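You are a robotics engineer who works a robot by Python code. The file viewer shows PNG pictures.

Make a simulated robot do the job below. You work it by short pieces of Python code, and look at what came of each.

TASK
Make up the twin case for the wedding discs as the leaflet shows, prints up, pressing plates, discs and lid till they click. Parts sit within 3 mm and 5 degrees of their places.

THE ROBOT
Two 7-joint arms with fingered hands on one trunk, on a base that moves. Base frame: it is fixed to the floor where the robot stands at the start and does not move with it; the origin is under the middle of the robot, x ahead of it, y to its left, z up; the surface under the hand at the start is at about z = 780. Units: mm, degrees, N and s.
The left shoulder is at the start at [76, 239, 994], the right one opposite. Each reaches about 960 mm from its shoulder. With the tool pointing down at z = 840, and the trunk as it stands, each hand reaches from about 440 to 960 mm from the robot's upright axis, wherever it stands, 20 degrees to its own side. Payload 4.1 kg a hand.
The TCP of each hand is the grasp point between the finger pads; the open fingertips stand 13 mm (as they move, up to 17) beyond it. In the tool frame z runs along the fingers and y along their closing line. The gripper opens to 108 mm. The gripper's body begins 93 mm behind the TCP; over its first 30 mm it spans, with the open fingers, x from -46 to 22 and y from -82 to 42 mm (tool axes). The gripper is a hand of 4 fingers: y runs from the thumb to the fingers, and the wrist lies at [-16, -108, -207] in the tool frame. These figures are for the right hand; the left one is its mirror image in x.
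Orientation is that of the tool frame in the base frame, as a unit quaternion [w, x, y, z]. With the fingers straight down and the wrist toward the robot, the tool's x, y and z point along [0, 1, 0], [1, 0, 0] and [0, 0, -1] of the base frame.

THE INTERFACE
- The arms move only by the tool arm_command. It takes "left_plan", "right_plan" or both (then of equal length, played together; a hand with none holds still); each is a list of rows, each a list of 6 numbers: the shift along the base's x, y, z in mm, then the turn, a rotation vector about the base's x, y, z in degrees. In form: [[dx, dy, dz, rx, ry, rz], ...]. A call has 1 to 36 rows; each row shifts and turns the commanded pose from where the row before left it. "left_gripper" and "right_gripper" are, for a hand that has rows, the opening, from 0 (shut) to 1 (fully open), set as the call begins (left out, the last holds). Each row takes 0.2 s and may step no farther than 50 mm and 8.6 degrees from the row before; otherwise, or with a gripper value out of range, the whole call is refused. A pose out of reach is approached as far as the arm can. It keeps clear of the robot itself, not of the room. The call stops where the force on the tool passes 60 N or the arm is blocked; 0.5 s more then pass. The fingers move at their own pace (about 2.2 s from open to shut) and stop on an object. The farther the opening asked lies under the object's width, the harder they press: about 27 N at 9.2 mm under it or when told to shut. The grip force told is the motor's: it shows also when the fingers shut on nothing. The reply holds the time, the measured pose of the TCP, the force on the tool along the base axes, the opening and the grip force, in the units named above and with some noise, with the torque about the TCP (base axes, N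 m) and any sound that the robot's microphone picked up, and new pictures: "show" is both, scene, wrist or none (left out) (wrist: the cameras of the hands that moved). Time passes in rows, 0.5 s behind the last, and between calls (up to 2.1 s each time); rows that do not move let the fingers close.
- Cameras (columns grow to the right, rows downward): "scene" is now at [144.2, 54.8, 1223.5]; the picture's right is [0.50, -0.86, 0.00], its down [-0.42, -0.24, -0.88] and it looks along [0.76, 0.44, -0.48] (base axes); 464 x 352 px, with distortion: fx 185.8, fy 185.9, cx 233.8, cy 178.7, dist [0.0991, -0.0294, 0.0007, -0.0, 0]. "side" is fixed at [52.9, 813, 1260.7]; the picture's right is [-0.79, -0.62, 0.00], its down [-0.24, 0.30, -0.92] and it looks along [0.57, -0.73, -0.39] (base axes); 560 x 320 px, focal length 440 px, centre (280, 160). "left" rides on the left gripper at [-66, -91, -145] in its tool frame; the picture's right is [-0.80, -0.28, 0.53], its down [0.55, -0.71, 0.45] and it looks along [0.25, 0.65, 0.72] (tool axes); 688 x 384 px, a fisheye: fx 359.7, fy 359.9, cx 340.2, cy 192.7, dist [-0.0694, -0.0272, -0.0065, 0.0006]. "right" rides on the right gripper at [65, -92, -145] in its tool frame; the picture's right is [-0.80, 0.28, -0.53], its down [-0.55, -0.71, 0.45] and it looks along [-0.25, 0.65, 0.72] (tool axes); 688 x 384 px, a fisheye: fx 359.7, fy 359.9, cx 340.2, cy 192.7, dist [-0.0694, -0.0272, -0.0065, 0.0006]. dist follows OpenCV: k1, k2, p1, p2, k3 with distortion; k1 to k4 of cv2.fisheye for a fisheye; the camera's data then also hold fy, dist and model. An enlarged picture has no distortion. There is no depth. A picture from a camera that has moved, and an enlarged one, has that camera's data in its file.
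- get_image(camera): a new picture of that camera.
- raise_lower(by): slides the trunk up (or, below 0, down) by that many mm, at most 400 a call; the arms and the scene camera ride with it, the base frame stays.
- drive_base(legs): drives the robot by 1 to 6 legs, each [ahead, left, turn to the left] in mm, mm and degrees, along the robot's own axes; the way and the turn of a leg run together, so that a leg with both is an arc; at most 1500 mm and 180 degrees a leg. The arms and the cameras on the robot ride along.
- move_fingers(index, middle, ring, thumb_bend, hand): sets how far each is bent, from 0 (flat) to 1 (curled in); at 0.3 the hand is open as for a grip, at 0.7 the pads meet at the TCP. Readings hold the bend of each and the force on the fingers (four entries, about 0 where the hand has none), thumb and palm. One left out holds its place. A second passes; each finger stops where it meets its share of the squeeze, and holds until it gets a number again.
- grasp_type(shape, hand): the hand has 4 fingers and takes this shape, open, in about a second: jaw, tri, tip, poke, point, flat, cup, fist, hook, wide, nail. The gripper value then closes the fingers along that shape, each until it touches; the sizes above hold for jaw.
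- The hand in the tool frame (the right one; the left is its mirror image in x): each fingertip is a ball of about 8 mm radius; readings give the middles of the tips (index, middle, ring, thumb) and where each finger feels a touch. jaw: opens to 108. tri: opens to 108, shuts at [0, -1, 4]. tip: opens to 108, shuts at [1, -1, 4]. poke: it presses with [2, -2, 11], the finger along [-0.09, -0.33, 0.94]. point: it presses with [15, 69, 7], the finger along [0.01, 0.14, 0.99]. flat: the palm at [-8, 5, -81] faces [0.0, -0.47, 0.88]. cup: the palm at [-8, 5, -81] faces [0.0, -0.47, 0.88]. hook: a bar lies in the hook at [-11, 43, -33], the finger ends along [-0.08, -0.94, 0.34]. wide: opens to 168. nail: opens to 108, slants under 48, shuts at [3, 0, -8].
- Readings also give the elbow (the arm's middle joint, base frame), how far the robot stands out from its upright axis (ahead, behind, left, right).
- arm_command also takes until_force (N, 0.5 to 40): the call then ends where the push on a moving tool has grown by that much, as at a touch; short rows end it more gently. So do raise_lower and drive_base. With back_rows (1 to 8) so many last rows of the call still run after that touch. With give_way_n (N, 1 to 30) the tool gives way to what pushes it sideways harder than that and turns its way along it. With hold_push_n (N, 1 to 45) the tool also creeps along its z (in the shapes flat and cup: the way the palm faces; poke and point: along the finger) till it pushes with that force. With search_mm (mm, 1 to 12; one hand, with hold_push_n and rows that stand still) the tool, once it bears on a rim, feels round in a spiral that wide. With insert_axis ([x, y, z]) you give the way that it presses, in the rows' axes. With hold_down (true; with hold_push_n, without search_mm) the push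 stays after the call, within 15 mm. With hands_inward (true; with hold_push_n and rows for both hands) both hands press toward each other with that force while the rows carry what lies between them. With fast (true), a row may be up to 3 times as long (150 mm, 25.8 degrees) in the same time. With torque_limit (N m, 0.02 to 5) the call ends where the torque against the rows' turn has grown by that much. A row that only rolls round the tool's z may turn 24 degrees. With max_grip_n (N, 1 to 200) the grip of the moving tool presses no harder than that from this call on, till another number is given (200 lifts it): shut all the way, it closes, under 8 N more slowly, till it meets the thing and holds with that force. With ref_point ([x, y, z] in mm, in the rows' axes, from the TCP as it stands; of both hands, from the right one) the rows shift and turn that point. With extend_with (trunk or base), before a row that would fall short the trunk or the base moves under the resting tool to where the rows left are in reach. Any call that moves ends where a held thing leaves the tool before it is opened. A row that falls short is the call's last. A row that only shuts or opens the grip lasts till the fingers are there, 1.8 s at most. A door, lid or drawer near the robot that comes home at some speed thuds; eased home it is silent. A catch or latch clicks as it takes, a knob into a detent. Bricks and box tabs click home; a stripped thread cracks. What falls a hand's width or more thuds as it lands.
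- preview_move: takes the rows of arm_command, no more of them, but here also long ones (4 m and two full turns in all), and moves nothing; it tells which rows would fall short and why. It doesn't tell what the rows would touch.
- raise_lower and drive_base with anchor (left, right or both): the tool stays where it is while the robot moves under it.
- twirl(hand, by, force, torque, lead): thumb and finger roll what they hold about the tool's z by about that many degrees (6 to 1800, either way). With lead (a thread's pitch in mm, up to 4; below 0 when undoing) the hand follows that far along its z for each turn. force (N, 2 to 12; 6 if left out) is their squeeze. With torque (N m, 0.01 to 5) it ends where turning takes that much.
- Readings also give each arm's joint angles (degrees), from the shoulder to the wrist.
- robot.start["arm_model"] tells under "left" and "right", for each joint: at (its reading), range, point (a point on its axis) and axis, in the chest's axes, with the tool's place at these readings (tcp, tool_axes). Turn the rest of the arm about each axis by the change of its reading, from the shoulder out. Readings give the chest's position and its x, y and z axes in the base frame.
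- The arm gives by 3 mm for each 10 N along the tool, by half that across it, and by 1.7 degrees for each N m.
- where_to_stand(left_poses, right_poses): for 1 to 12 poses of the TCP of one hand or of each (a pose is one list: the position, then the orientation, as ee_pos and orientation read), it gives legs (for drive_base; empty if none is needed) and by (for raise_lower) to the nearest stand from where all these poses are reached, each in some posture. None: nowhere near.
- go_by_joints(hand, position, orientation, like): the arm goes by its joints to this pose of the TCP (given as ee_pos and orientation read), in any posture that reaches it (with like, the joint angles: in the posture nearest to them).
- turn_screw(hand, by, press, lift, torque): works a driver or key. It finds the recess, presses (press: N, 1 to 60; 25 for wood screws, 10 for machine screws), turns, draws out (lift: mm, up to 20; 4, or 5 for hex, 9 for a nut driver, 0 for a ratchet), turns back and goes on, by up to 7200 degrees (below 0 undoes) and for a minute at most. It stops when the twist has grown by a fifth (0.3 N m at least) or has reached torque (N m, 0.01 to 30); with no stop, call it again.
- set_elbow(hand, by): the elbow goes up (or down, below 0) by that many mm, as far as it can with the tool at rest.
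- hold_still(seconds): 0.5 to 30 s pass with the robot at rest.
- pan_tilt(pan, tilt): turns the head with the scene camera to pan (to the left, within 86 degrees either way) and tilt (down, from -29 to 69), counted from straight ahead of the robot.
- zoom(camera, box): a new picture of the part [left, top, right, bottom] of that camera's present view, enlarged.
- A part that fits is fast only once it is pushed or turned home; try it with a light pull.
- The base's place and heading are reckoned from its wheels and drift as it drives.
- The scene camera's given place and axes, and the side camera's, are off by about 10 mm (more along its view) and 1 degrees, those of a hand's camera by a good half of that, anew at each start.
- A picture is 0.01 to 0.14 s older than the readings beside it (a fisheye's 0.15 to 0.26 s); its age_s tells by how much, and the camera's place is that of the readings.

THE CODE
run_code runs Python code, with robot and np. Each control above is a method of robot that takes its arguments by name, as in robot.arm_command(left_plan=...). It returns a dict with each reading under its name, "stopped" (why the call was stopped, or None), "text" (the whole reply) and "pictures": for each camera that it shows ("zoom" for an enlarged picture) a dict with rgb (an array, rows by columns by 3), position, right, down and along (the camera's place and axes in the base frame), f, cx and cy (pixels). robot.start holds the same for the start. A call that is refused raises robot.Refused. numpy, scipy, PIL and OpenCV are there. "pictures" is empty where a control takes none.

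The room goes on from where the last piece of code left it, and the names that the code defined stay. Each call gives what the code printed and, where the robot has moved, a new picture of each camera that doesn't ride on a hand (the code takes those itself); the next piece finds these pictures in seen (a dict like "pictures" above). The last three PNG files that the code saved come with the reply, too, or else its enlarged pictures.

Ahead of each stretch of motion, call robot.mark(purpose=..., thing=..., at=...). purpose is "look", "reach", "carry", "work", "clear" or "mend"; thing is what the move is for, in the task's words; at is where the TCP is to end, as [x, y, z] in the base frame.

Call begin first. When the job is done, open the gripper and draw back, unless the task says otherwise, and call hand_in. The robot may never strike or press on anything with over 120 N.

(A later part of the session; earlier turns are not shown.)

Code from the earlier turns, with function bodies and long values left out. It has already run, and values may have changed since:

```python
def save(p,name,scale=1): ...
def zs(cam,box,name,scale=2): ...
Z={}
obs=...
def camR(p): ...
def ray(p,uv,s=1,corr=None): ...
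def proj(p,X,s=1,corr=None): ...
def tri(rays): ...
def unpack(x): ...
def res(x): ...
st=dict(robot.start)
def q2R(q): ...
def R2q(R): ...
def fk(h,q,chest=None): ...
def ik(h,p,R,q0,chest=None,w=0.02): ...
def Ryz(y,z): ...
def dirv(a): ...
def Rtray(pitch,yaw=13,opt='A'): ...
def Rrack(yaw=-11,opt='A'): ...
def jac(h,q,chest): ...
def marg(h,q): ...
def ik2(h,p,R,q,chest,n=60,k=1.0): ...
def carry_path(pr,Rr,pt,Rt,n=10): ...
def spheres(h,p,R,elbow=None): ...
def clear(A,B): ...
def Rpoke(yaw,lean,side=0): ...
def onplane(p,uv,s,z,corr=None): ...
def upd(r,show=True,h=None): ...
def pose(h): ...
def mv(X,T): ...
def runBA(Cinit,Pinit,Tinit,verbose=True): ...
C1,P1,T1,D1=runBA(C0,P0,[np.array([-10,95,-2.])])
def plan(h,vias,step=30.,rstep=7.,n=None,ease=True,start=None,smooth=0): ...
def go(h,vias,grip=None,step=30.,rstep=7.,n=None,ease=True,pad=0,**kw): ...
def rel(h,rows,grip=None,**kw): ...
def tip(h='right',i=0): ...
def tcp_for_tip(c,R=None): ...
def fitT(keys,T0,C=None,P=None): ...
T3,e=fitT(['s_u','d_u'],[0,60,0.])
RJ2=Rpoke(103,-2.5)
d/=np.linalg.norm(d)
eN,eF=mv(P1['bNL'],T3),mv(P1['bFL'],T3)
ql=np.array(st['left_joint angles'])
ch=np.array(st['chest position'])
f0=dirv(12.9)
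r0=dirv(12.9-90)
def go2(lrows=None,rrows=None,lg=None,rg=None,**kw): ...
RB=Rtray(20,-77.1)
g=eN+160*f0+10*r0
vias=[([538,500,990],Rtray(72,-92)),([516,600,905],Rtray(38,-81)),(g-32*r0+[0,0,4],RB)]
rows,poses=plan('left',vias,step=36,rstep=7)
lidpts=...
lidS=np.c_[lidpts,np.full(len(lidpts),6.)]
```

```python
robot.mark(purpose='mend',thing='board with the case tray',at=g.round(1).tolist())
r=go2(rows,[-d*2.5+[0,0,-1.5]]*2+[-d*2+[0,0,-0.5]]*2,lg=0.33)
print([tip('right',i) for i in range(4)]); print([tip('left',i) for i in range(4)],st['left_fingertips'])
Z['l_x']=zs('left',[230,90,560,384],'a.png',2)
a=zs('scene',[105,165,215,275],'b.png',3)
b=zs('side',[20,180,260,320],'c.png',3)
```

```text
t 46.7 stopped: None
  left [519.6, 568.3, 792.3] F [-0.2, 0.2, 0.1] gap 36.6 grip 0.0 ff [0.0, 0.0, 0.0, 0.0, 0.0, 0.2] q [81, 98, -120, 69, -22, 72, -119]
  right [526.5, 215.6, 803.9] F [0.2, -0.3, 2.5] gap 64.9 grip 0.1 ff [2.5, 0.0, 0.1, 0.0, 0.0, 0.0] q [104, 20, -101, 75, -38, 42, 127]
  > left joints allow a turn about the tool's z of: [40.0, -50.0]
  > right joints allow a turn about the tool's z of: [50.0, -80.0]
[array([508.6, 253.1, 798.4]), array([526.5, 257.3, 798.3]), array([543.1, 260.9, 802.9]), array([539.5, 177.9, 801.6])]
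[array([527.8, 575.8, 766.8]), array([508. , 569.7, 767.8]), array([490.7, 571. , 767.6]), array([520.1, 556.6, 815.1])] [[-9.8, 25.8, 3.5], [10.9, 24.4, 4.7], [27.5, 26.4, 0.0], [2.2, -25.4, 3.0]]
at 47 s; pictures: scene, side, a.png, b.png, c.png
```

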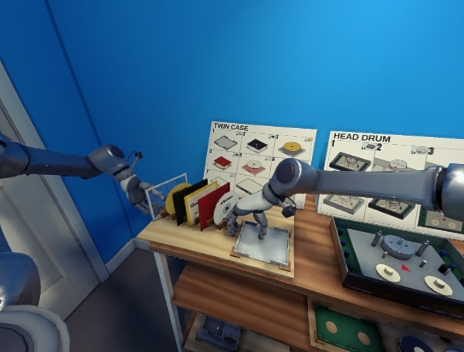

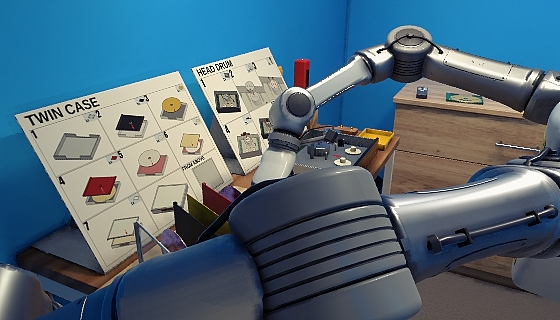

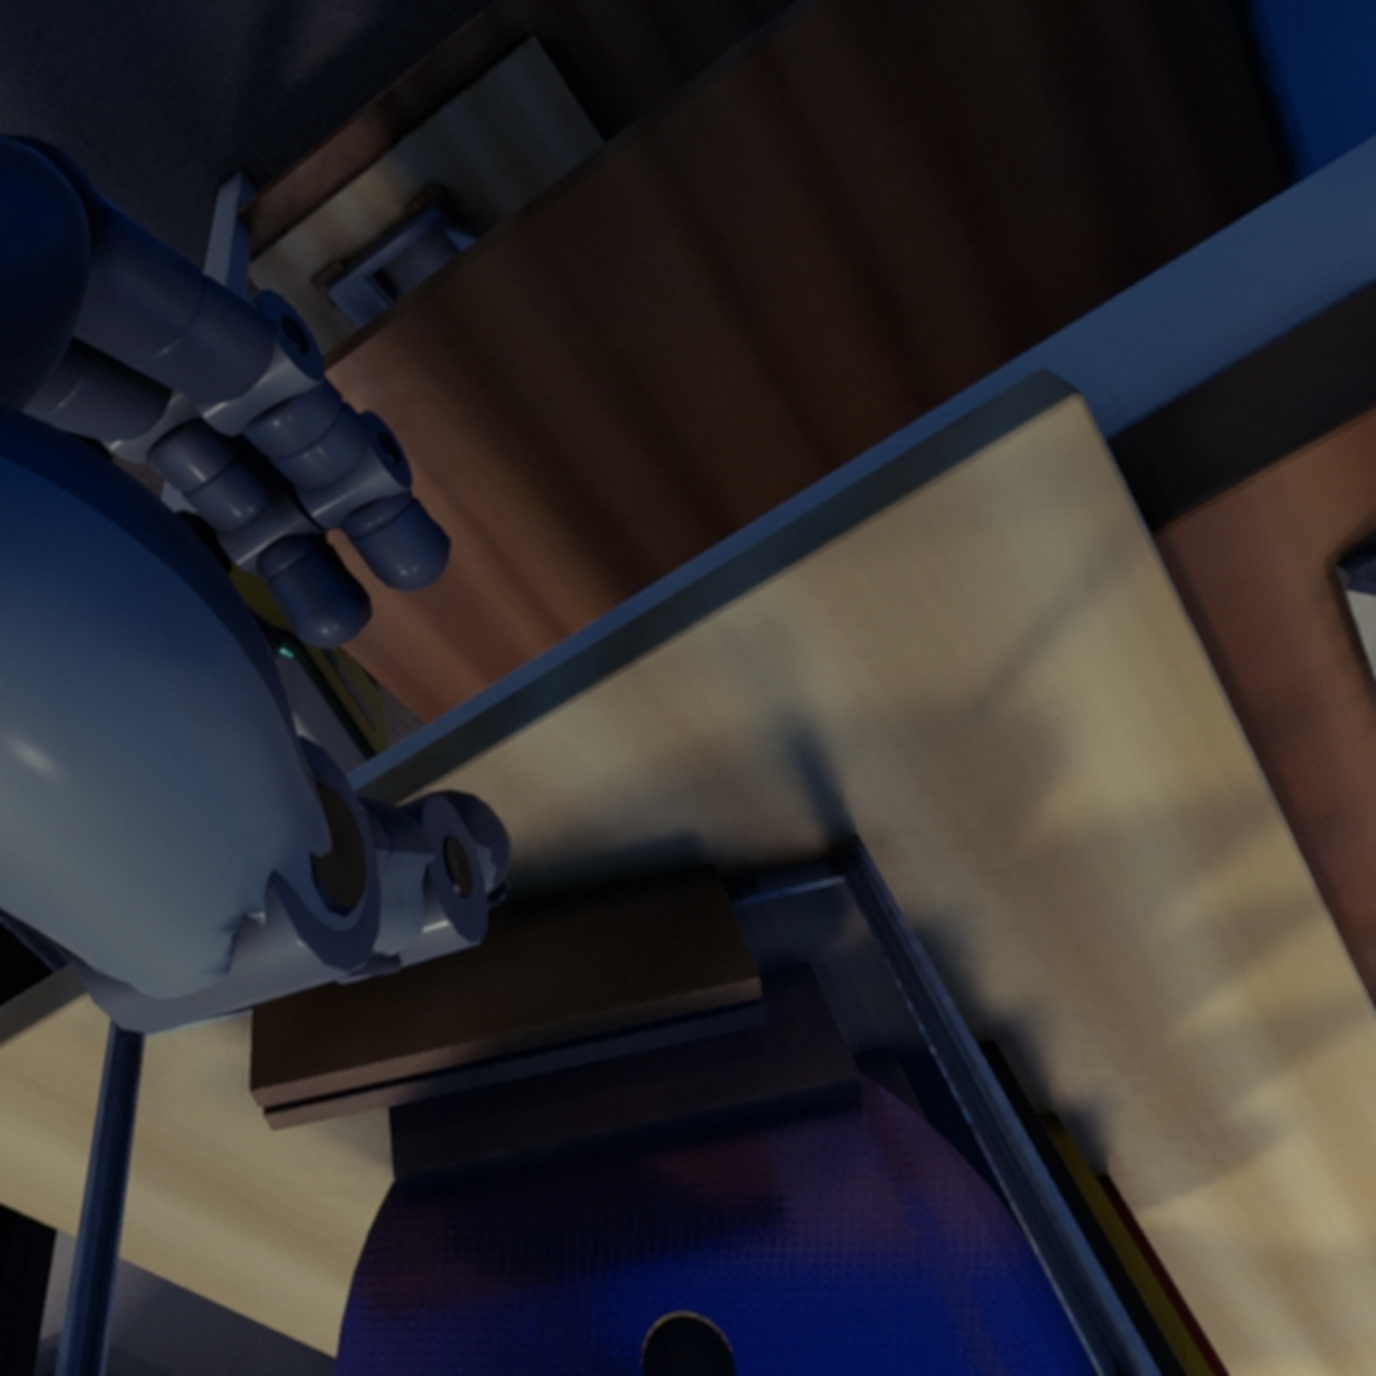

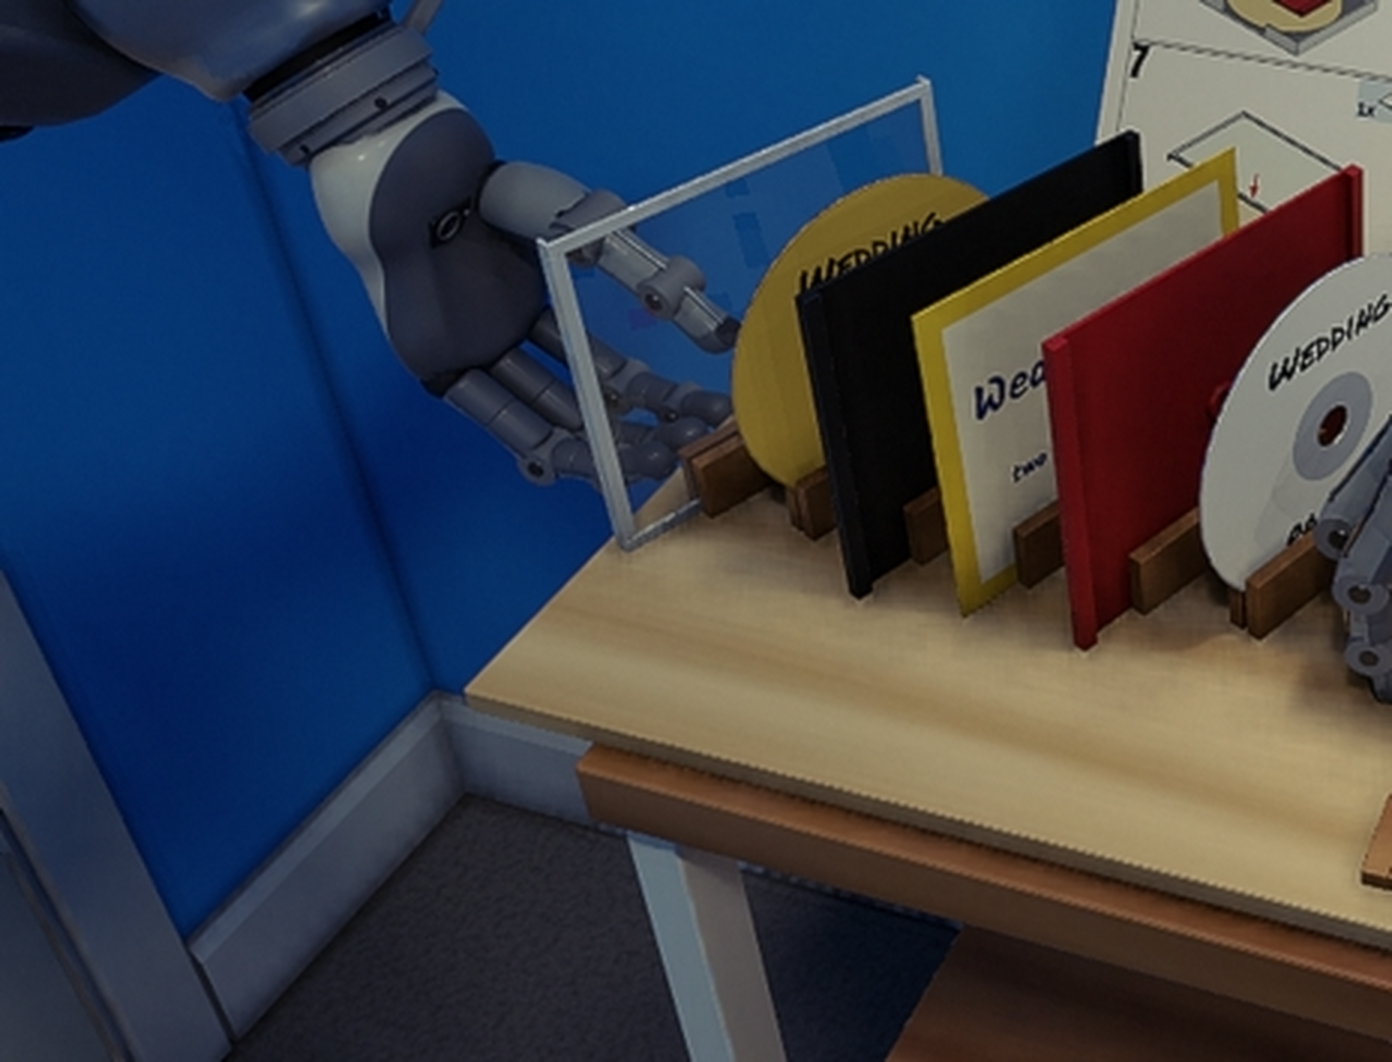

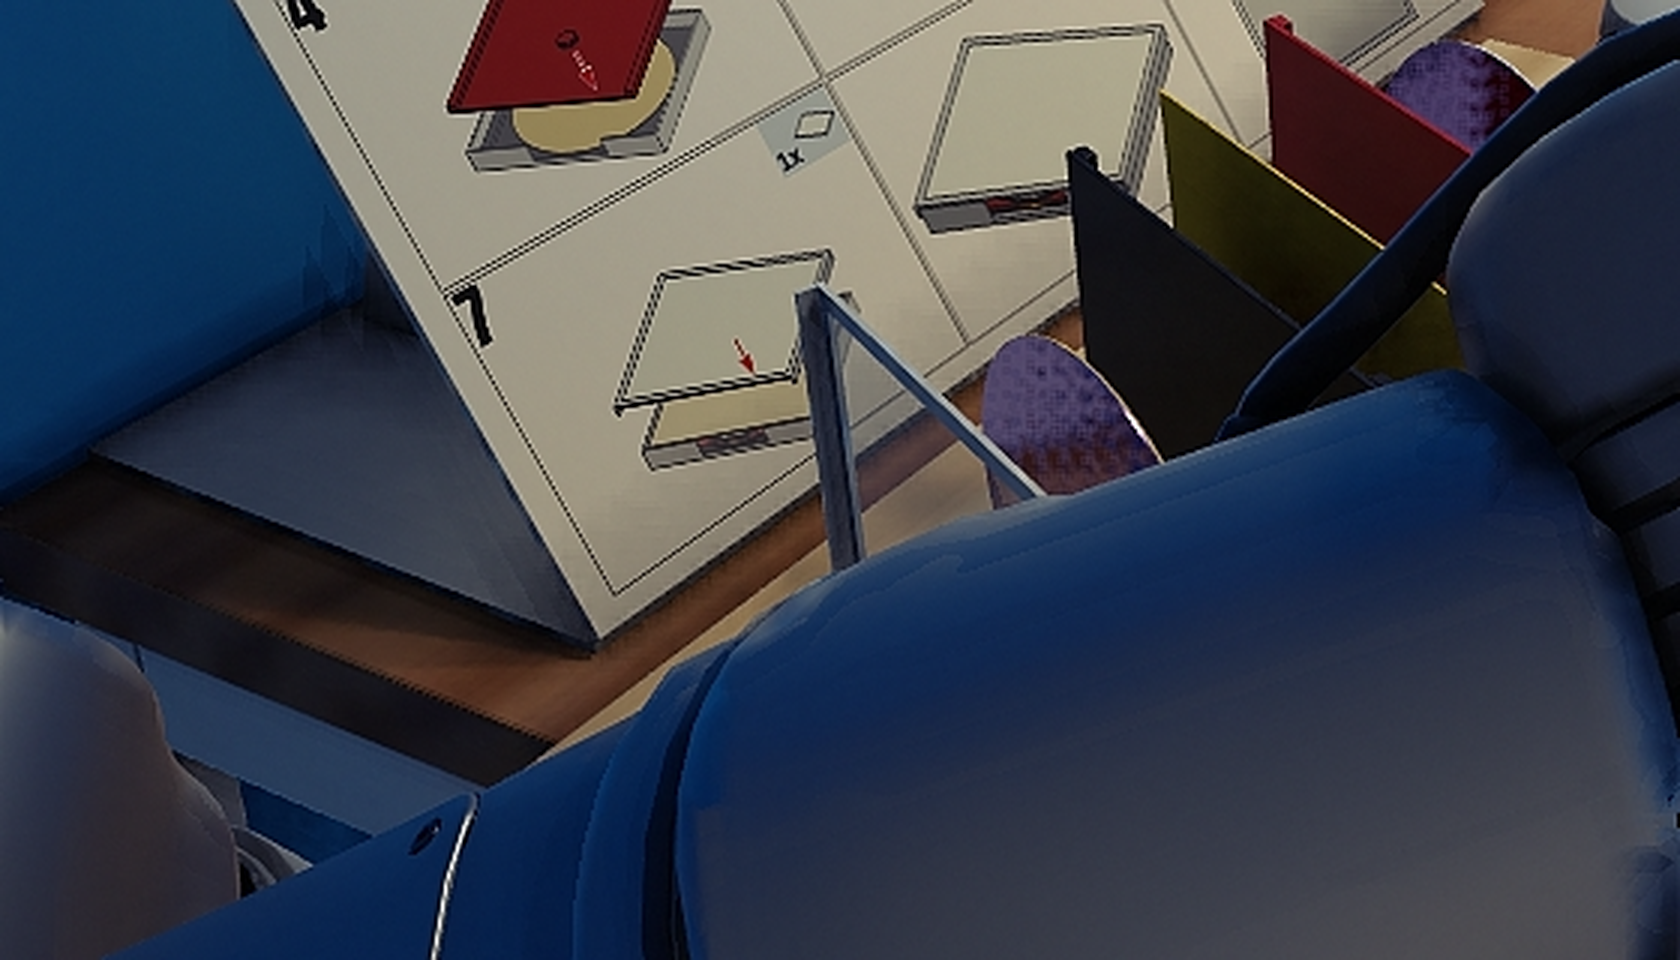

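```python
for i in range(4): print(proj(Z['l_x'],tip('left',i),2,C1['l']))
print(proj(Z['l_x'],eF,2,C1['l']),'seen (1080,395)', onplane(Z['l_x'],(1080,395),2,790.7,C1['l']), (onplane(Z['l_x'],(400,805),2,790.7,C1['l'])-eN)@r0)
rows,_=plan('left',[(g+[0,0,-0.5],RB)],step=10)
r=go2(rows,[d*4+[0,0,1.5],d*4+[0,0,0.8],d*3])
r=rel('left',[[0,0,0]]*4,grip=0)
print([ (round((tip('left',i)-eN)@r0,1),round(tip('left',i)[2],1)) for i in range(4)],st['left_fingertips'])
a=zs('left',[230,90,560,384],'a.png',2)
```

```text
[394.2 547.4]
[308.8 618.5]
[220.  649.1]
[428.7 853.3]
[1071.3  403.2] seen (1080,395) [632.5 569.1 790.7] -0.8316804443794007
t 48.2 stopped: None
  left [528.8, 533.0, 785.5] F [-0.8, 0.0, -0.5] gap 36.6 grip 0.0 ff [0.1, 0.0, 0.0, 0.0, 0.0, 0.0] q [85, 98, -123, 76, -23, 66, -115]
  right [529.5, 202.9, 807.1] F [0.0, 0.8, 0.5] gap 65.0 grip 0.1 ff [0.4, 0.3, 0.1, 0.0, 0.0, 0.0] q [104, 22, -101, 76, -38, 42, 126]
  > left joints allow a turn about the tool's z of: [40.0, -60.0]
  > right joints allow a turn about the tool's z of: [50.0, -80.0]
t 51.6 stopped: None
  left [528.0, 533.6, 785.7] F [0.9, 0.1, -0.4] gap 3.0 grip 26.6 ff [16.7, 8.7, 4.1, 0.0, 23.3, 0.1] q [85, 98, -123, 76, -23, 66, -115]
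  > left joints allow a turn about the tool's z of: [40.0, -60.0]
[(np.float64(13.7), np.float64(777.2)), (np.float64(12.2), np.float64(775.8)), (np.float64(7.7), np.float64(775.2)), (np.float64(18.7), np.float64(795.6))] [[-8.5, 7.2, 5.2], [10.7, 9.0, 4.1], [28.2, 11.0, 0.0], [-0.5, -11.8, 3.5]]
at 52 s; pictures: scene, side, a.png
```

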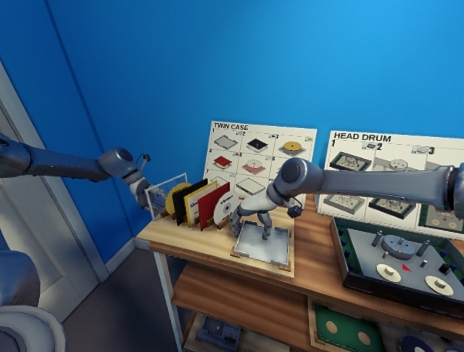

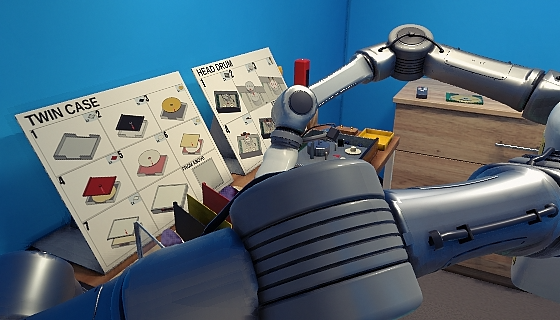

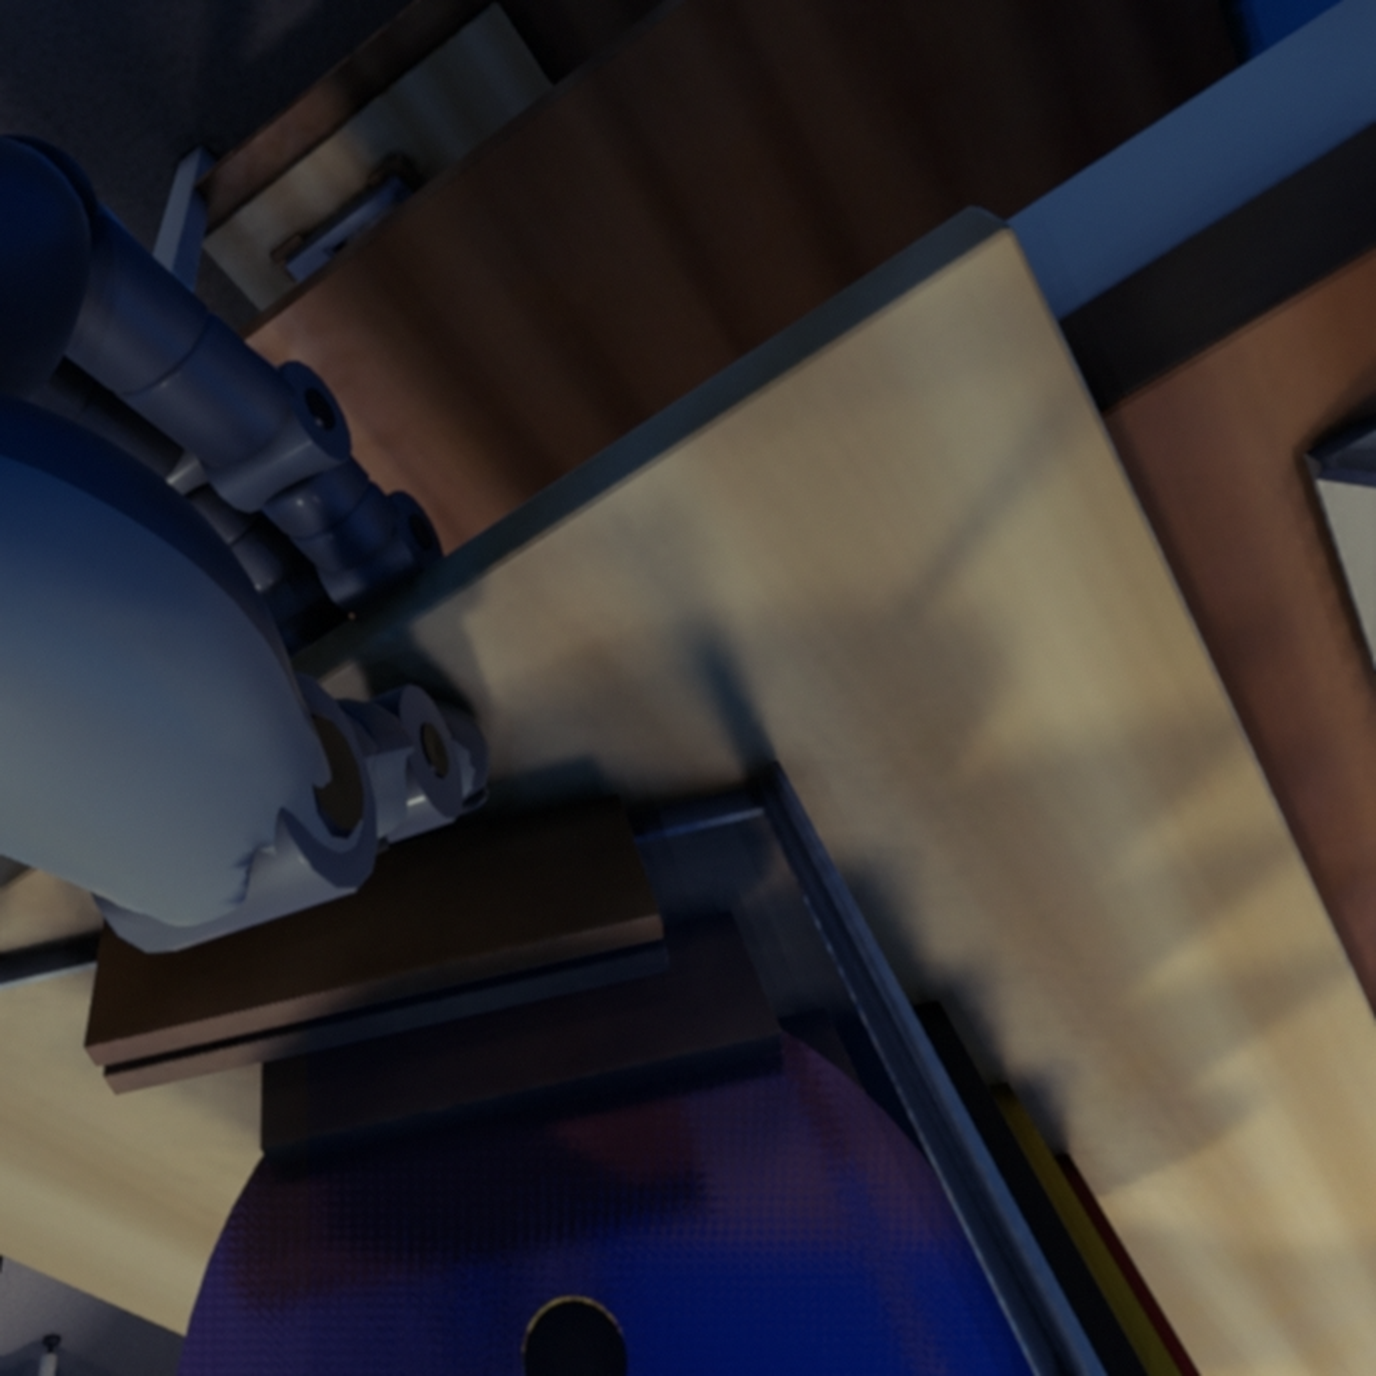

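```python
robot.mark(purpose='mend',thing='board with the case tray',at=(pose('left')[0]+d*16).round(1).tolist())
r=go2([[0,0,3],[0,0,3],[0,0,2.5]],[d*1+[0,0,1],d*1+[0,0,1],[0,0,1]])
Z['l_y']=zs('left',[330,90,560,320],'a.png',2)
r=go2([d*4]*4,[d*4]*4,until_force=25)
Z['l_y2']=zs('left',[330,90,560,320],'b.png',2)
Z['s_y']=zs('scene',[125,165,315,295],'c.png',3)
print(st['left_fingertips'])
```

```text
t 52.8 stopped: None
  left [527.5, 533.6, 792.9] F [-0.1, -1.0, -5.0] gap 2.9 grip 26.8 ff [16.1, 8.9, 3.8, 0.0, 23.1, 0.0] q [85, 99, -123, 76, -24, 66, -114]
  right [528.4, 202.4, 809.4] F [0.5, 1.1, -0.7] gap 64.7 grip 0.0 ff [0.6, 0.5, 0.1, 0.1, 0.0, 0.1] q [104, 22, -101, 76, -38, 42, 127]
  > left joints allow a turn about the tool's z of: [40.0, -60.0]
  > right joints allow a turn about the tool's z of: [50.0, -80.0]
t 54.0 stopped: None
  left [529.9, 517.2, 794.2] F [-1.0, 0.7, -4.9] gap 3.2 grip 27.2 ff [17.9, 9.7, 4.7, 0.0, 26.8, 0.0] q [86, 99, -122, 79, -25, 65, -112]
  right [530.8, 186.9, 808.7] F [-1.7, 2.1, 0.6] gap 64.6 grip 0.1 ff [0.8, 0.9, 0.0, 0.0, 0.0, 0.0] q [104, 24, -101, 78, -38, 42, 126]
  > left joints allow a turn about the tool's z of: [40.0, -60.0]
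  > right joints allow a turn about the tool's z of: [50.0, -90.0]
[[-6.8, 8.5, 5.2], [8.9, 8.8, 5.5], [26.9, 11.2, 1.0], [-0.7, -11.0, 2.2]]
at 54 s; pictures: scene, side, a.png, b.png, c.png
```

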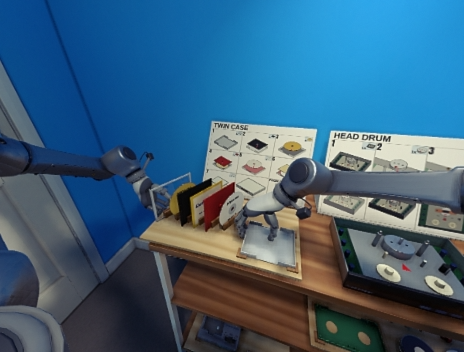

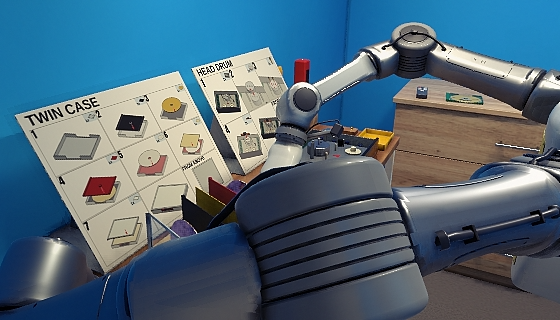

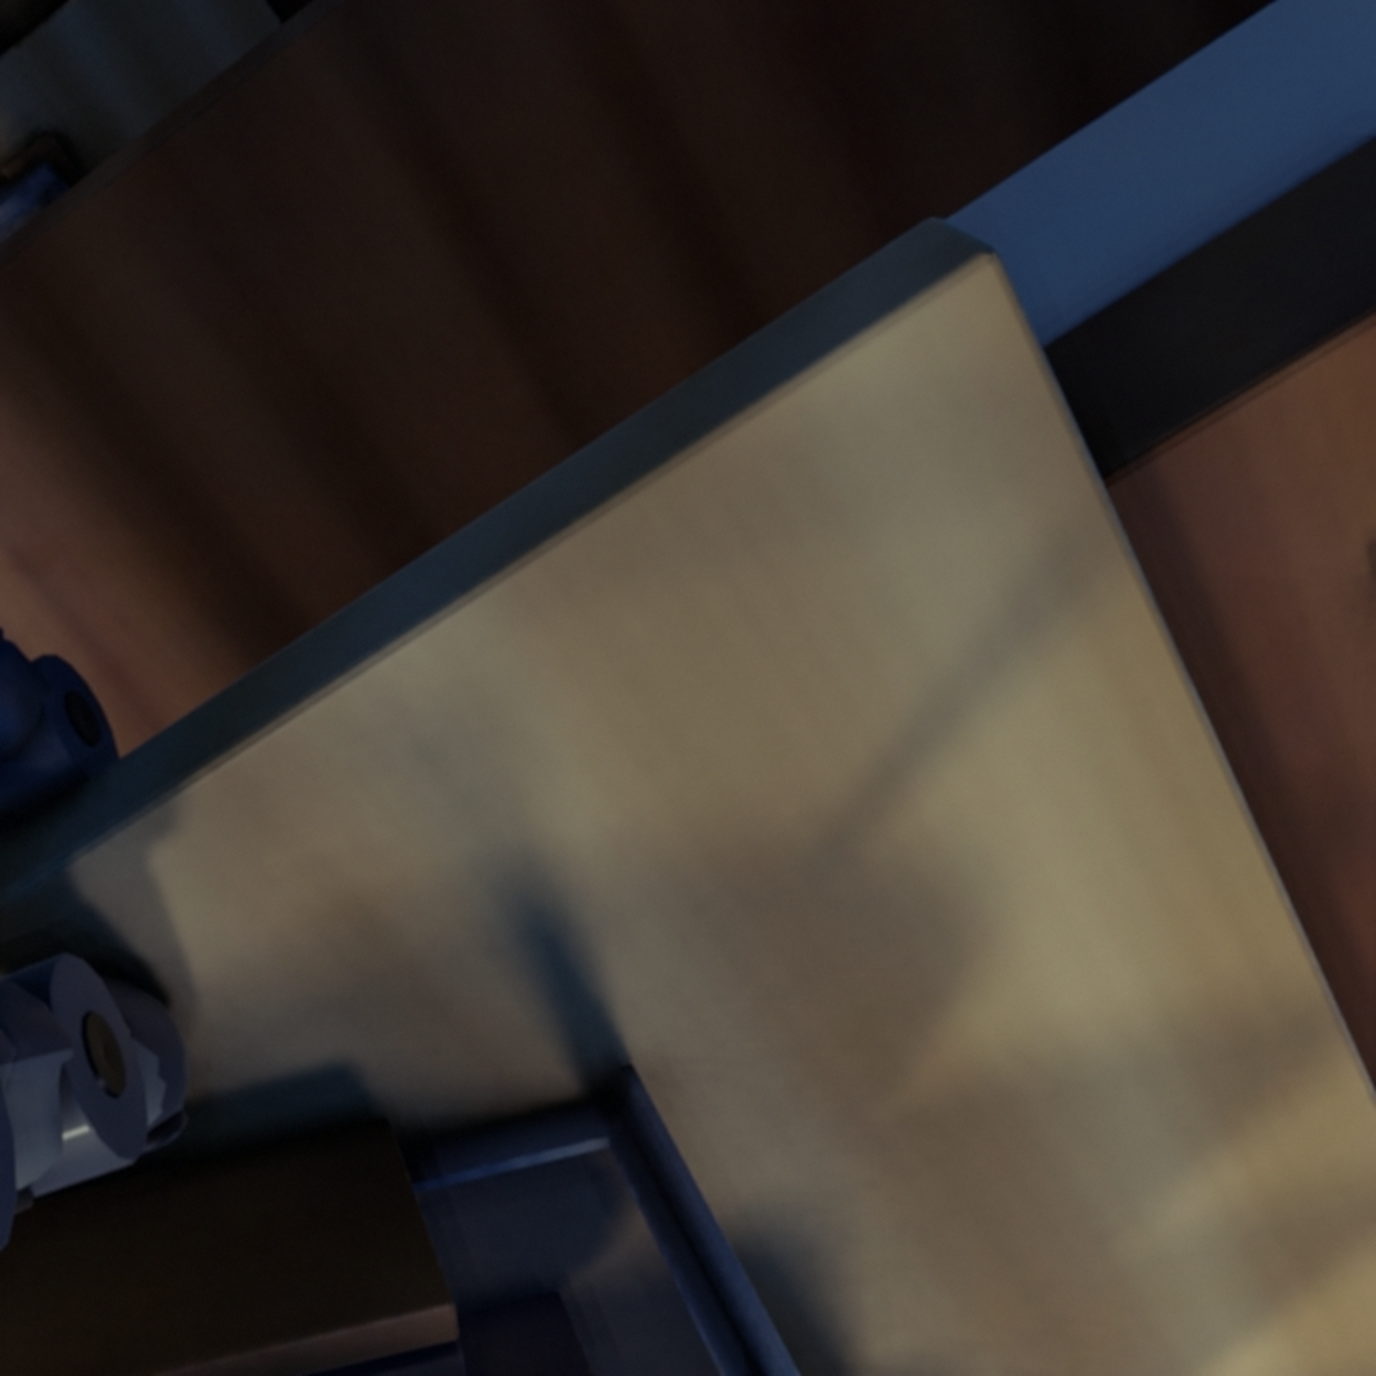

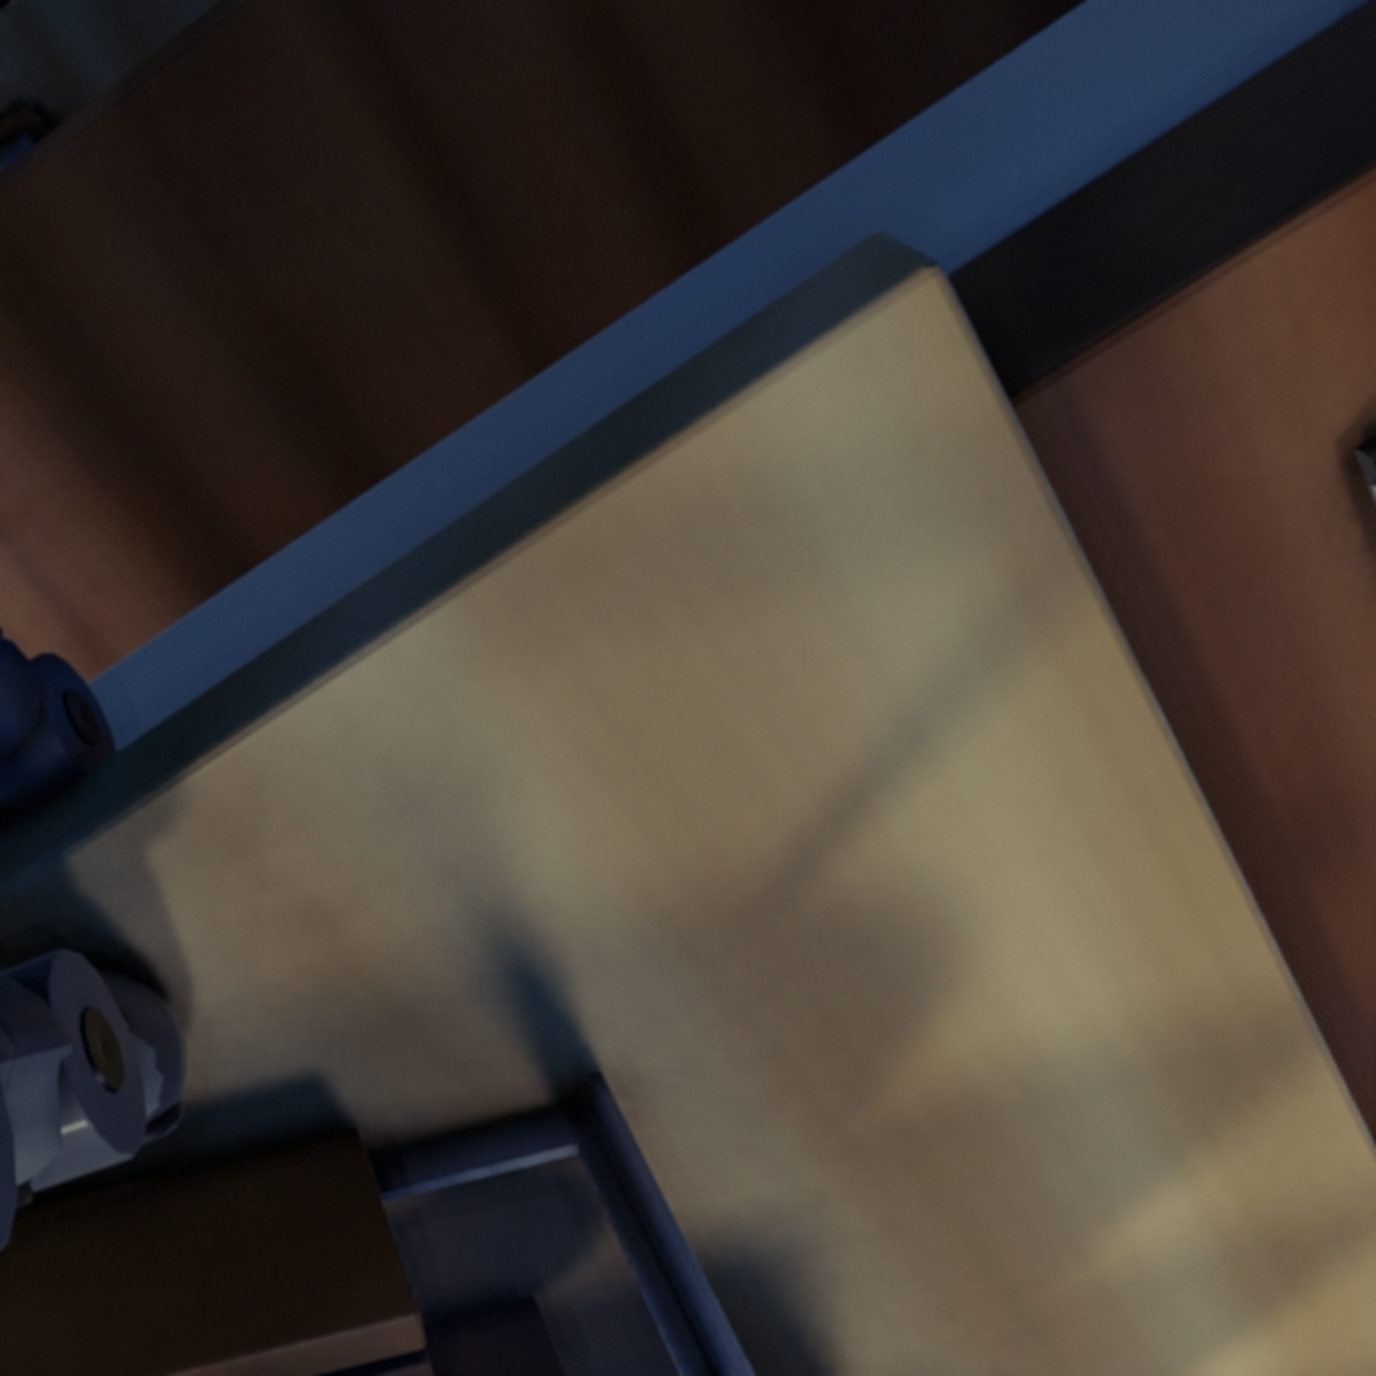

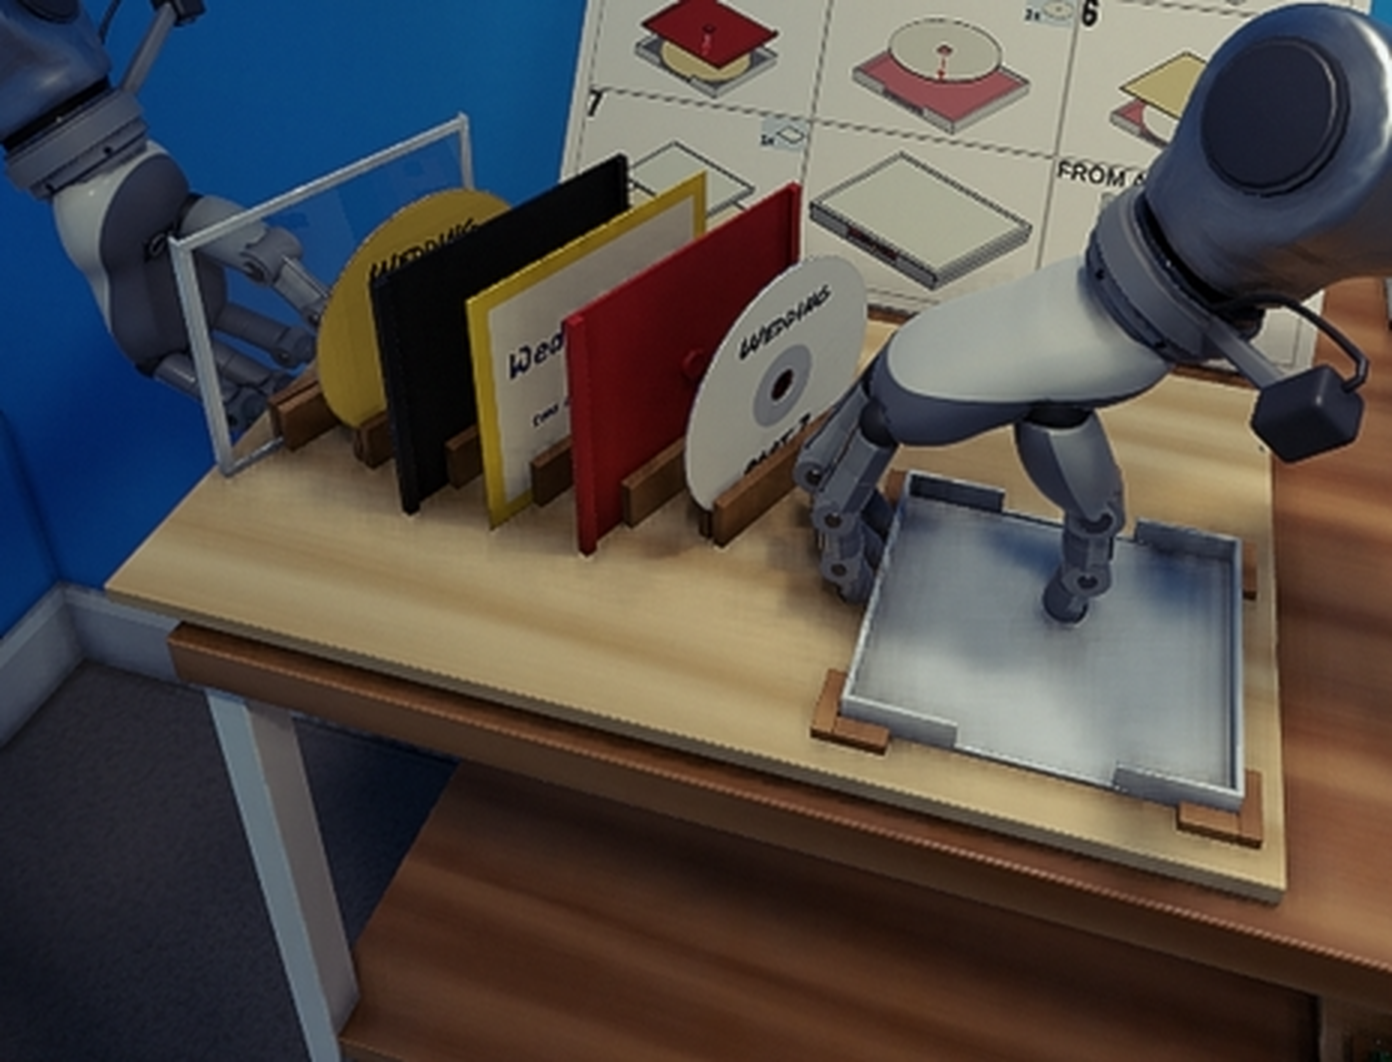

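```python
r=go2([[0,0,-3],[0,0,-3],[0,0,-1.5]],[[0,0,-1],[0,0,-1],[0,0,-1]])
robot.mark(purpose='mend',thing='board with the case tray',at=(pose('left')[0]-r0*32).round(1).tolist())
r=rel('left',[[0,0,0]]*3+[-r0*8,-r0*14,-r0*10],grip=0.2)
robot.mark(purpose='mend',thing='board with the case tray',at=(pose('right')[0]+d*52).round(1).tolist())
r=rel('right',[d*5]*9,until_force=22)
print([tip('right',i) for i in range(4)])
Z['s_z']=zs('scene',[135,165,335,300],'c.png',3)
```

```text
t 55.9 stopped: None
  left [531.0, 516.8, 786.2] F [-0.3, -0.5, 4.1] gap 2.7 grip 26.7 ff [15.3, 8.0, 3.7, 0.1, 30.7, 0.0] q [84, 98, -122, 78, -24, 64, -113]
  right [531.4, 187.8, 805.7] F [-1.5, 1.3, -0.7] gap 64.0 grip 0.1 ff [0.8, 0.9, 0.1, 0.1, 0.0, 0.0] q [103, 24, -101, 78, -38, 42, 126]
  > left joints allow a turn about the tool's z of: [40.0, -60.0]
  > right joints allow a turn about the tool's z of: [50.0, -90.0]
t 58.6 stopped: None
  left [523.2, 549.5, 786.2] F [0.2, -0.6, -0.4] gap 25.1 grip 0.2 ff [0.0, 0.0, 0.0, 0.0, 0.0, 0.0] q [82, 98, -122, 73, -23, 68, -117]
  > left joints allow a turn about the tool's z of: [40.0, -60.0]
t 60.9 stopped: None
  right [540.7, 144.5, 807.6] F [-0.8, 4.8, 0.3] gap 64.7 grip 0.0 ff [1.3, 2.3, 1.7, 0.0, 0.0, 0.0] q [102, 30, -101, 82, -39, 43, 124]
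  > right joints allow a turn about the tool's z of: [60.0, -320.0]
[array([523.9, 179.7, 801.3]), array([541.9, 186. , 802.6]), array([558.1, 188.8, 805.8]), array([553.8, 106.8, 805.2])]
at 61 s; pictures: scene, side, c.png
```

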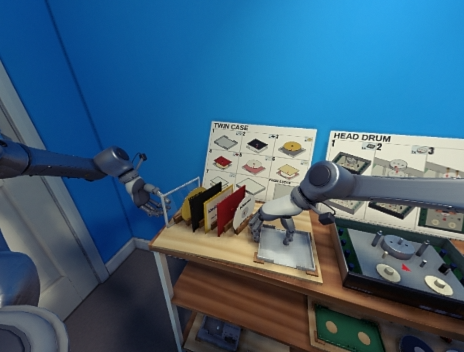

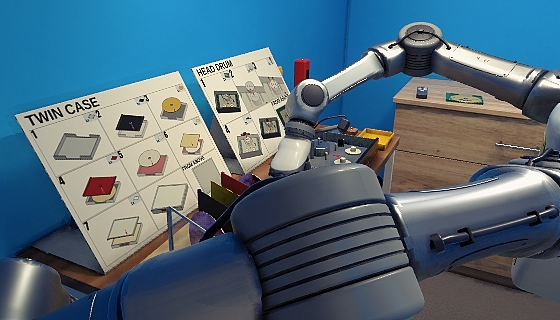

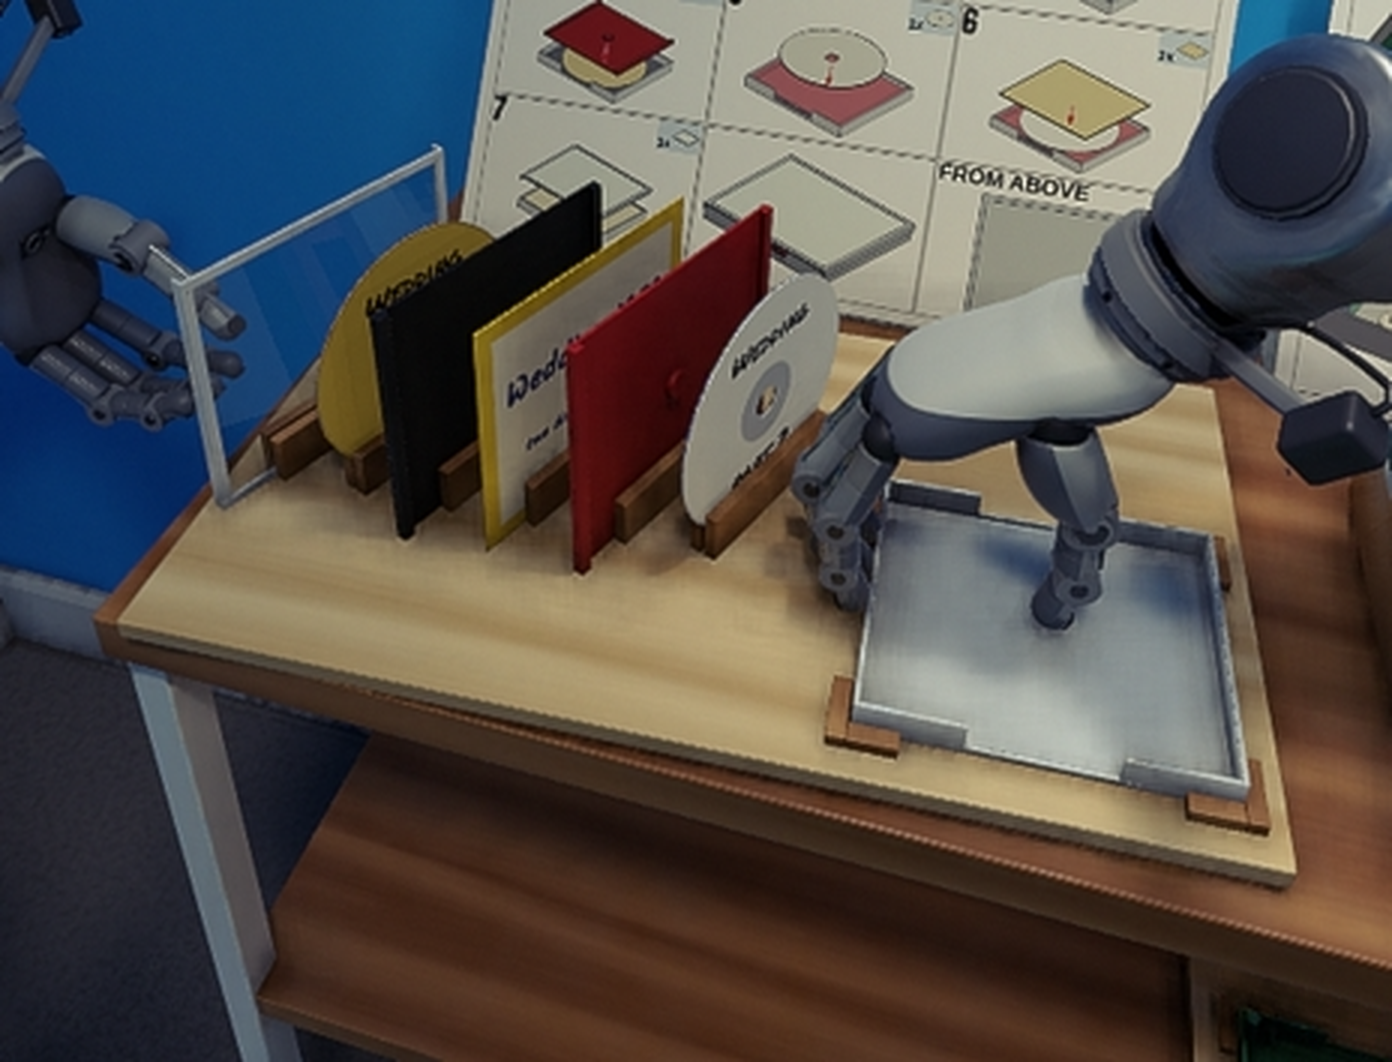

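```python
obs['s_z']=(3,dict(bNL=(117,627),bNR=(1297,874),bFR=(1214,390),tNL=(854,703),tNR=(1251,782),tFR=(1214,535),kNL=(824,731),kNR=(1271,824),rNTb=(567,345),cNT=(474,333),cFT=(683,198),rFTf=(773,208),rNBf=(581,575),lNB=(226,507)))
T4,e=fitT(['s_z'],[0,10,0.]); print(T4,e)
for n in ('bNL','bNR','bFL','bFR'): print(n,mv(P1[n],T4)-P1[n])
```

```text
[-5.  11.5  3.1] 2.90313829494647
bNL [-15.    1.4   0. ]
bNR [8.8 7.4 0. ]
bFL [-18.5  15.3   0. ]
bFR [ 5.2 21.4  0. ]
at 61 s; pictures: none, as the robot has not moved
```

```python
TY=12.8+T4[2]; fT=dirv(TY); rT=dirv(TY-90)
TC=mv(np.mean([P1[n] for n in ('tFL','tFR','tNL','tNR')],0),T4); print(TC,TY)
RY=-11.1+T4[2]; uR=dirv(RY); nR=dirv(RY-90)
topc={'black':mv((P1['kFTb']+P1['kNTb'])/2,T4)+nR*1,'card':mv((P1['cFT']+P1['cNT'])/2,T4),'red':mv((P1['rFTb']+P1['rNTb'])/2,T4)+nR*1,'lid':mv((P1['lFT']+P1['lNT'])/2,T4)-nR*0.7,'white':mv(P1['wh'],T4)+[0,0,60]}
topc['gold']=(topc['lid']+topc['black'])/2; topc['gold'][2]=911
for k,v in topc.items(): print(k,v,round((v-topc['black'])@nR,1),round((v-topc['black'])@uR,1))
def rackS(present):
    o=[]
    for k in present:
        for a in np.linspace(-70,70,11):
            for b in np.linspace(0,120,9): o.append(np.append(topc[k]+a*uR-[0,0,b],4))
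    return np.array(o)
def handS(h,p,R,gap=22):
    s=1 if h=='right' else -1
    t=[np.append(p+R@[x*s,y,3],9) for x,y in ((9,8+gap/2),(-10,8+gap/2),(-28,8+gap/2),(-2,-8-gap/2))]
    return np.vstack([spheres(h,p,R),t])
RK=Rrack(RY)
hov=topc['black']+9.5*uR; hov[2]=938
vias=[([515,560,880],Rtray(32,-81)),([528,480,975],Rtray(62,-90)),(hov+[0,22,26],Rtray(86,RY-90)),(hov,RK)]
print(np.abs(Rtray(90,RY-90)-RK).max())
lrows,poses=plan('left',vias,step=36,rstep=7)
RS=rackS(topc); print(len(lrows),[round(clear(handS('left',p,R),RS)) for p,R in poses])
RJ=Rpoke(TY+90,0); STANDBY=TC+70*fT+125*rT; STANDBY[2]=875
p,_=pose('right')
rrows,poses=plan('right',[(p-d*7+[0,0,2],RJ2),(p-d*5+[0,0,26],RJ2),(p+d*50+fT*25+[0,0,55],RJ),(STANDBY,RJ)],step=16); print(len(rrows),STANDBY)
print(robot.preview_move(left_plan=lrows)['text'][:200]); print(robot.preview_move(right_plan=rrows)['text'][:200])
```

```text
[548.2 107.7 806.4] 15.868599823995979
black [530.  360.3 911.5] 0.0 0.0
card [541.4 323.6 911.2] 34.7 16.5
red [552.5 282.4 911.9] 73.9 33.1
lid [508.  439.9 916.7] -75.8 -32.9
white [563.4 243.7 911. ] 110.7 49.4
gold [519.  400.1 911. ] -37.9 -16.4
1.1102230246251565e-16
13 [88, 92, 95, 95, 90, 78, 68, 62, 54, 41, 34, 38, 27, 16]
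15 [649.7   6.6 875. ]
every row is in reach
left fingertips at the last pose, as now bent (base frame): [[552.0, 375.0, 933.0], [533.0, 378.0, 933.0], [515.0, 380.0, 938.0], [537.0, 338.0, 935.0]]
every row is in reach
right fingertips at the last pose, as now bent (base frame): [[631.0, 40.0, 869.0], [648.0, 45.0, 870.0], [665.0, 50.0, 873.0], [664.0, -33.0, 871.0]]
at 61 s; pictures: scene, side
```

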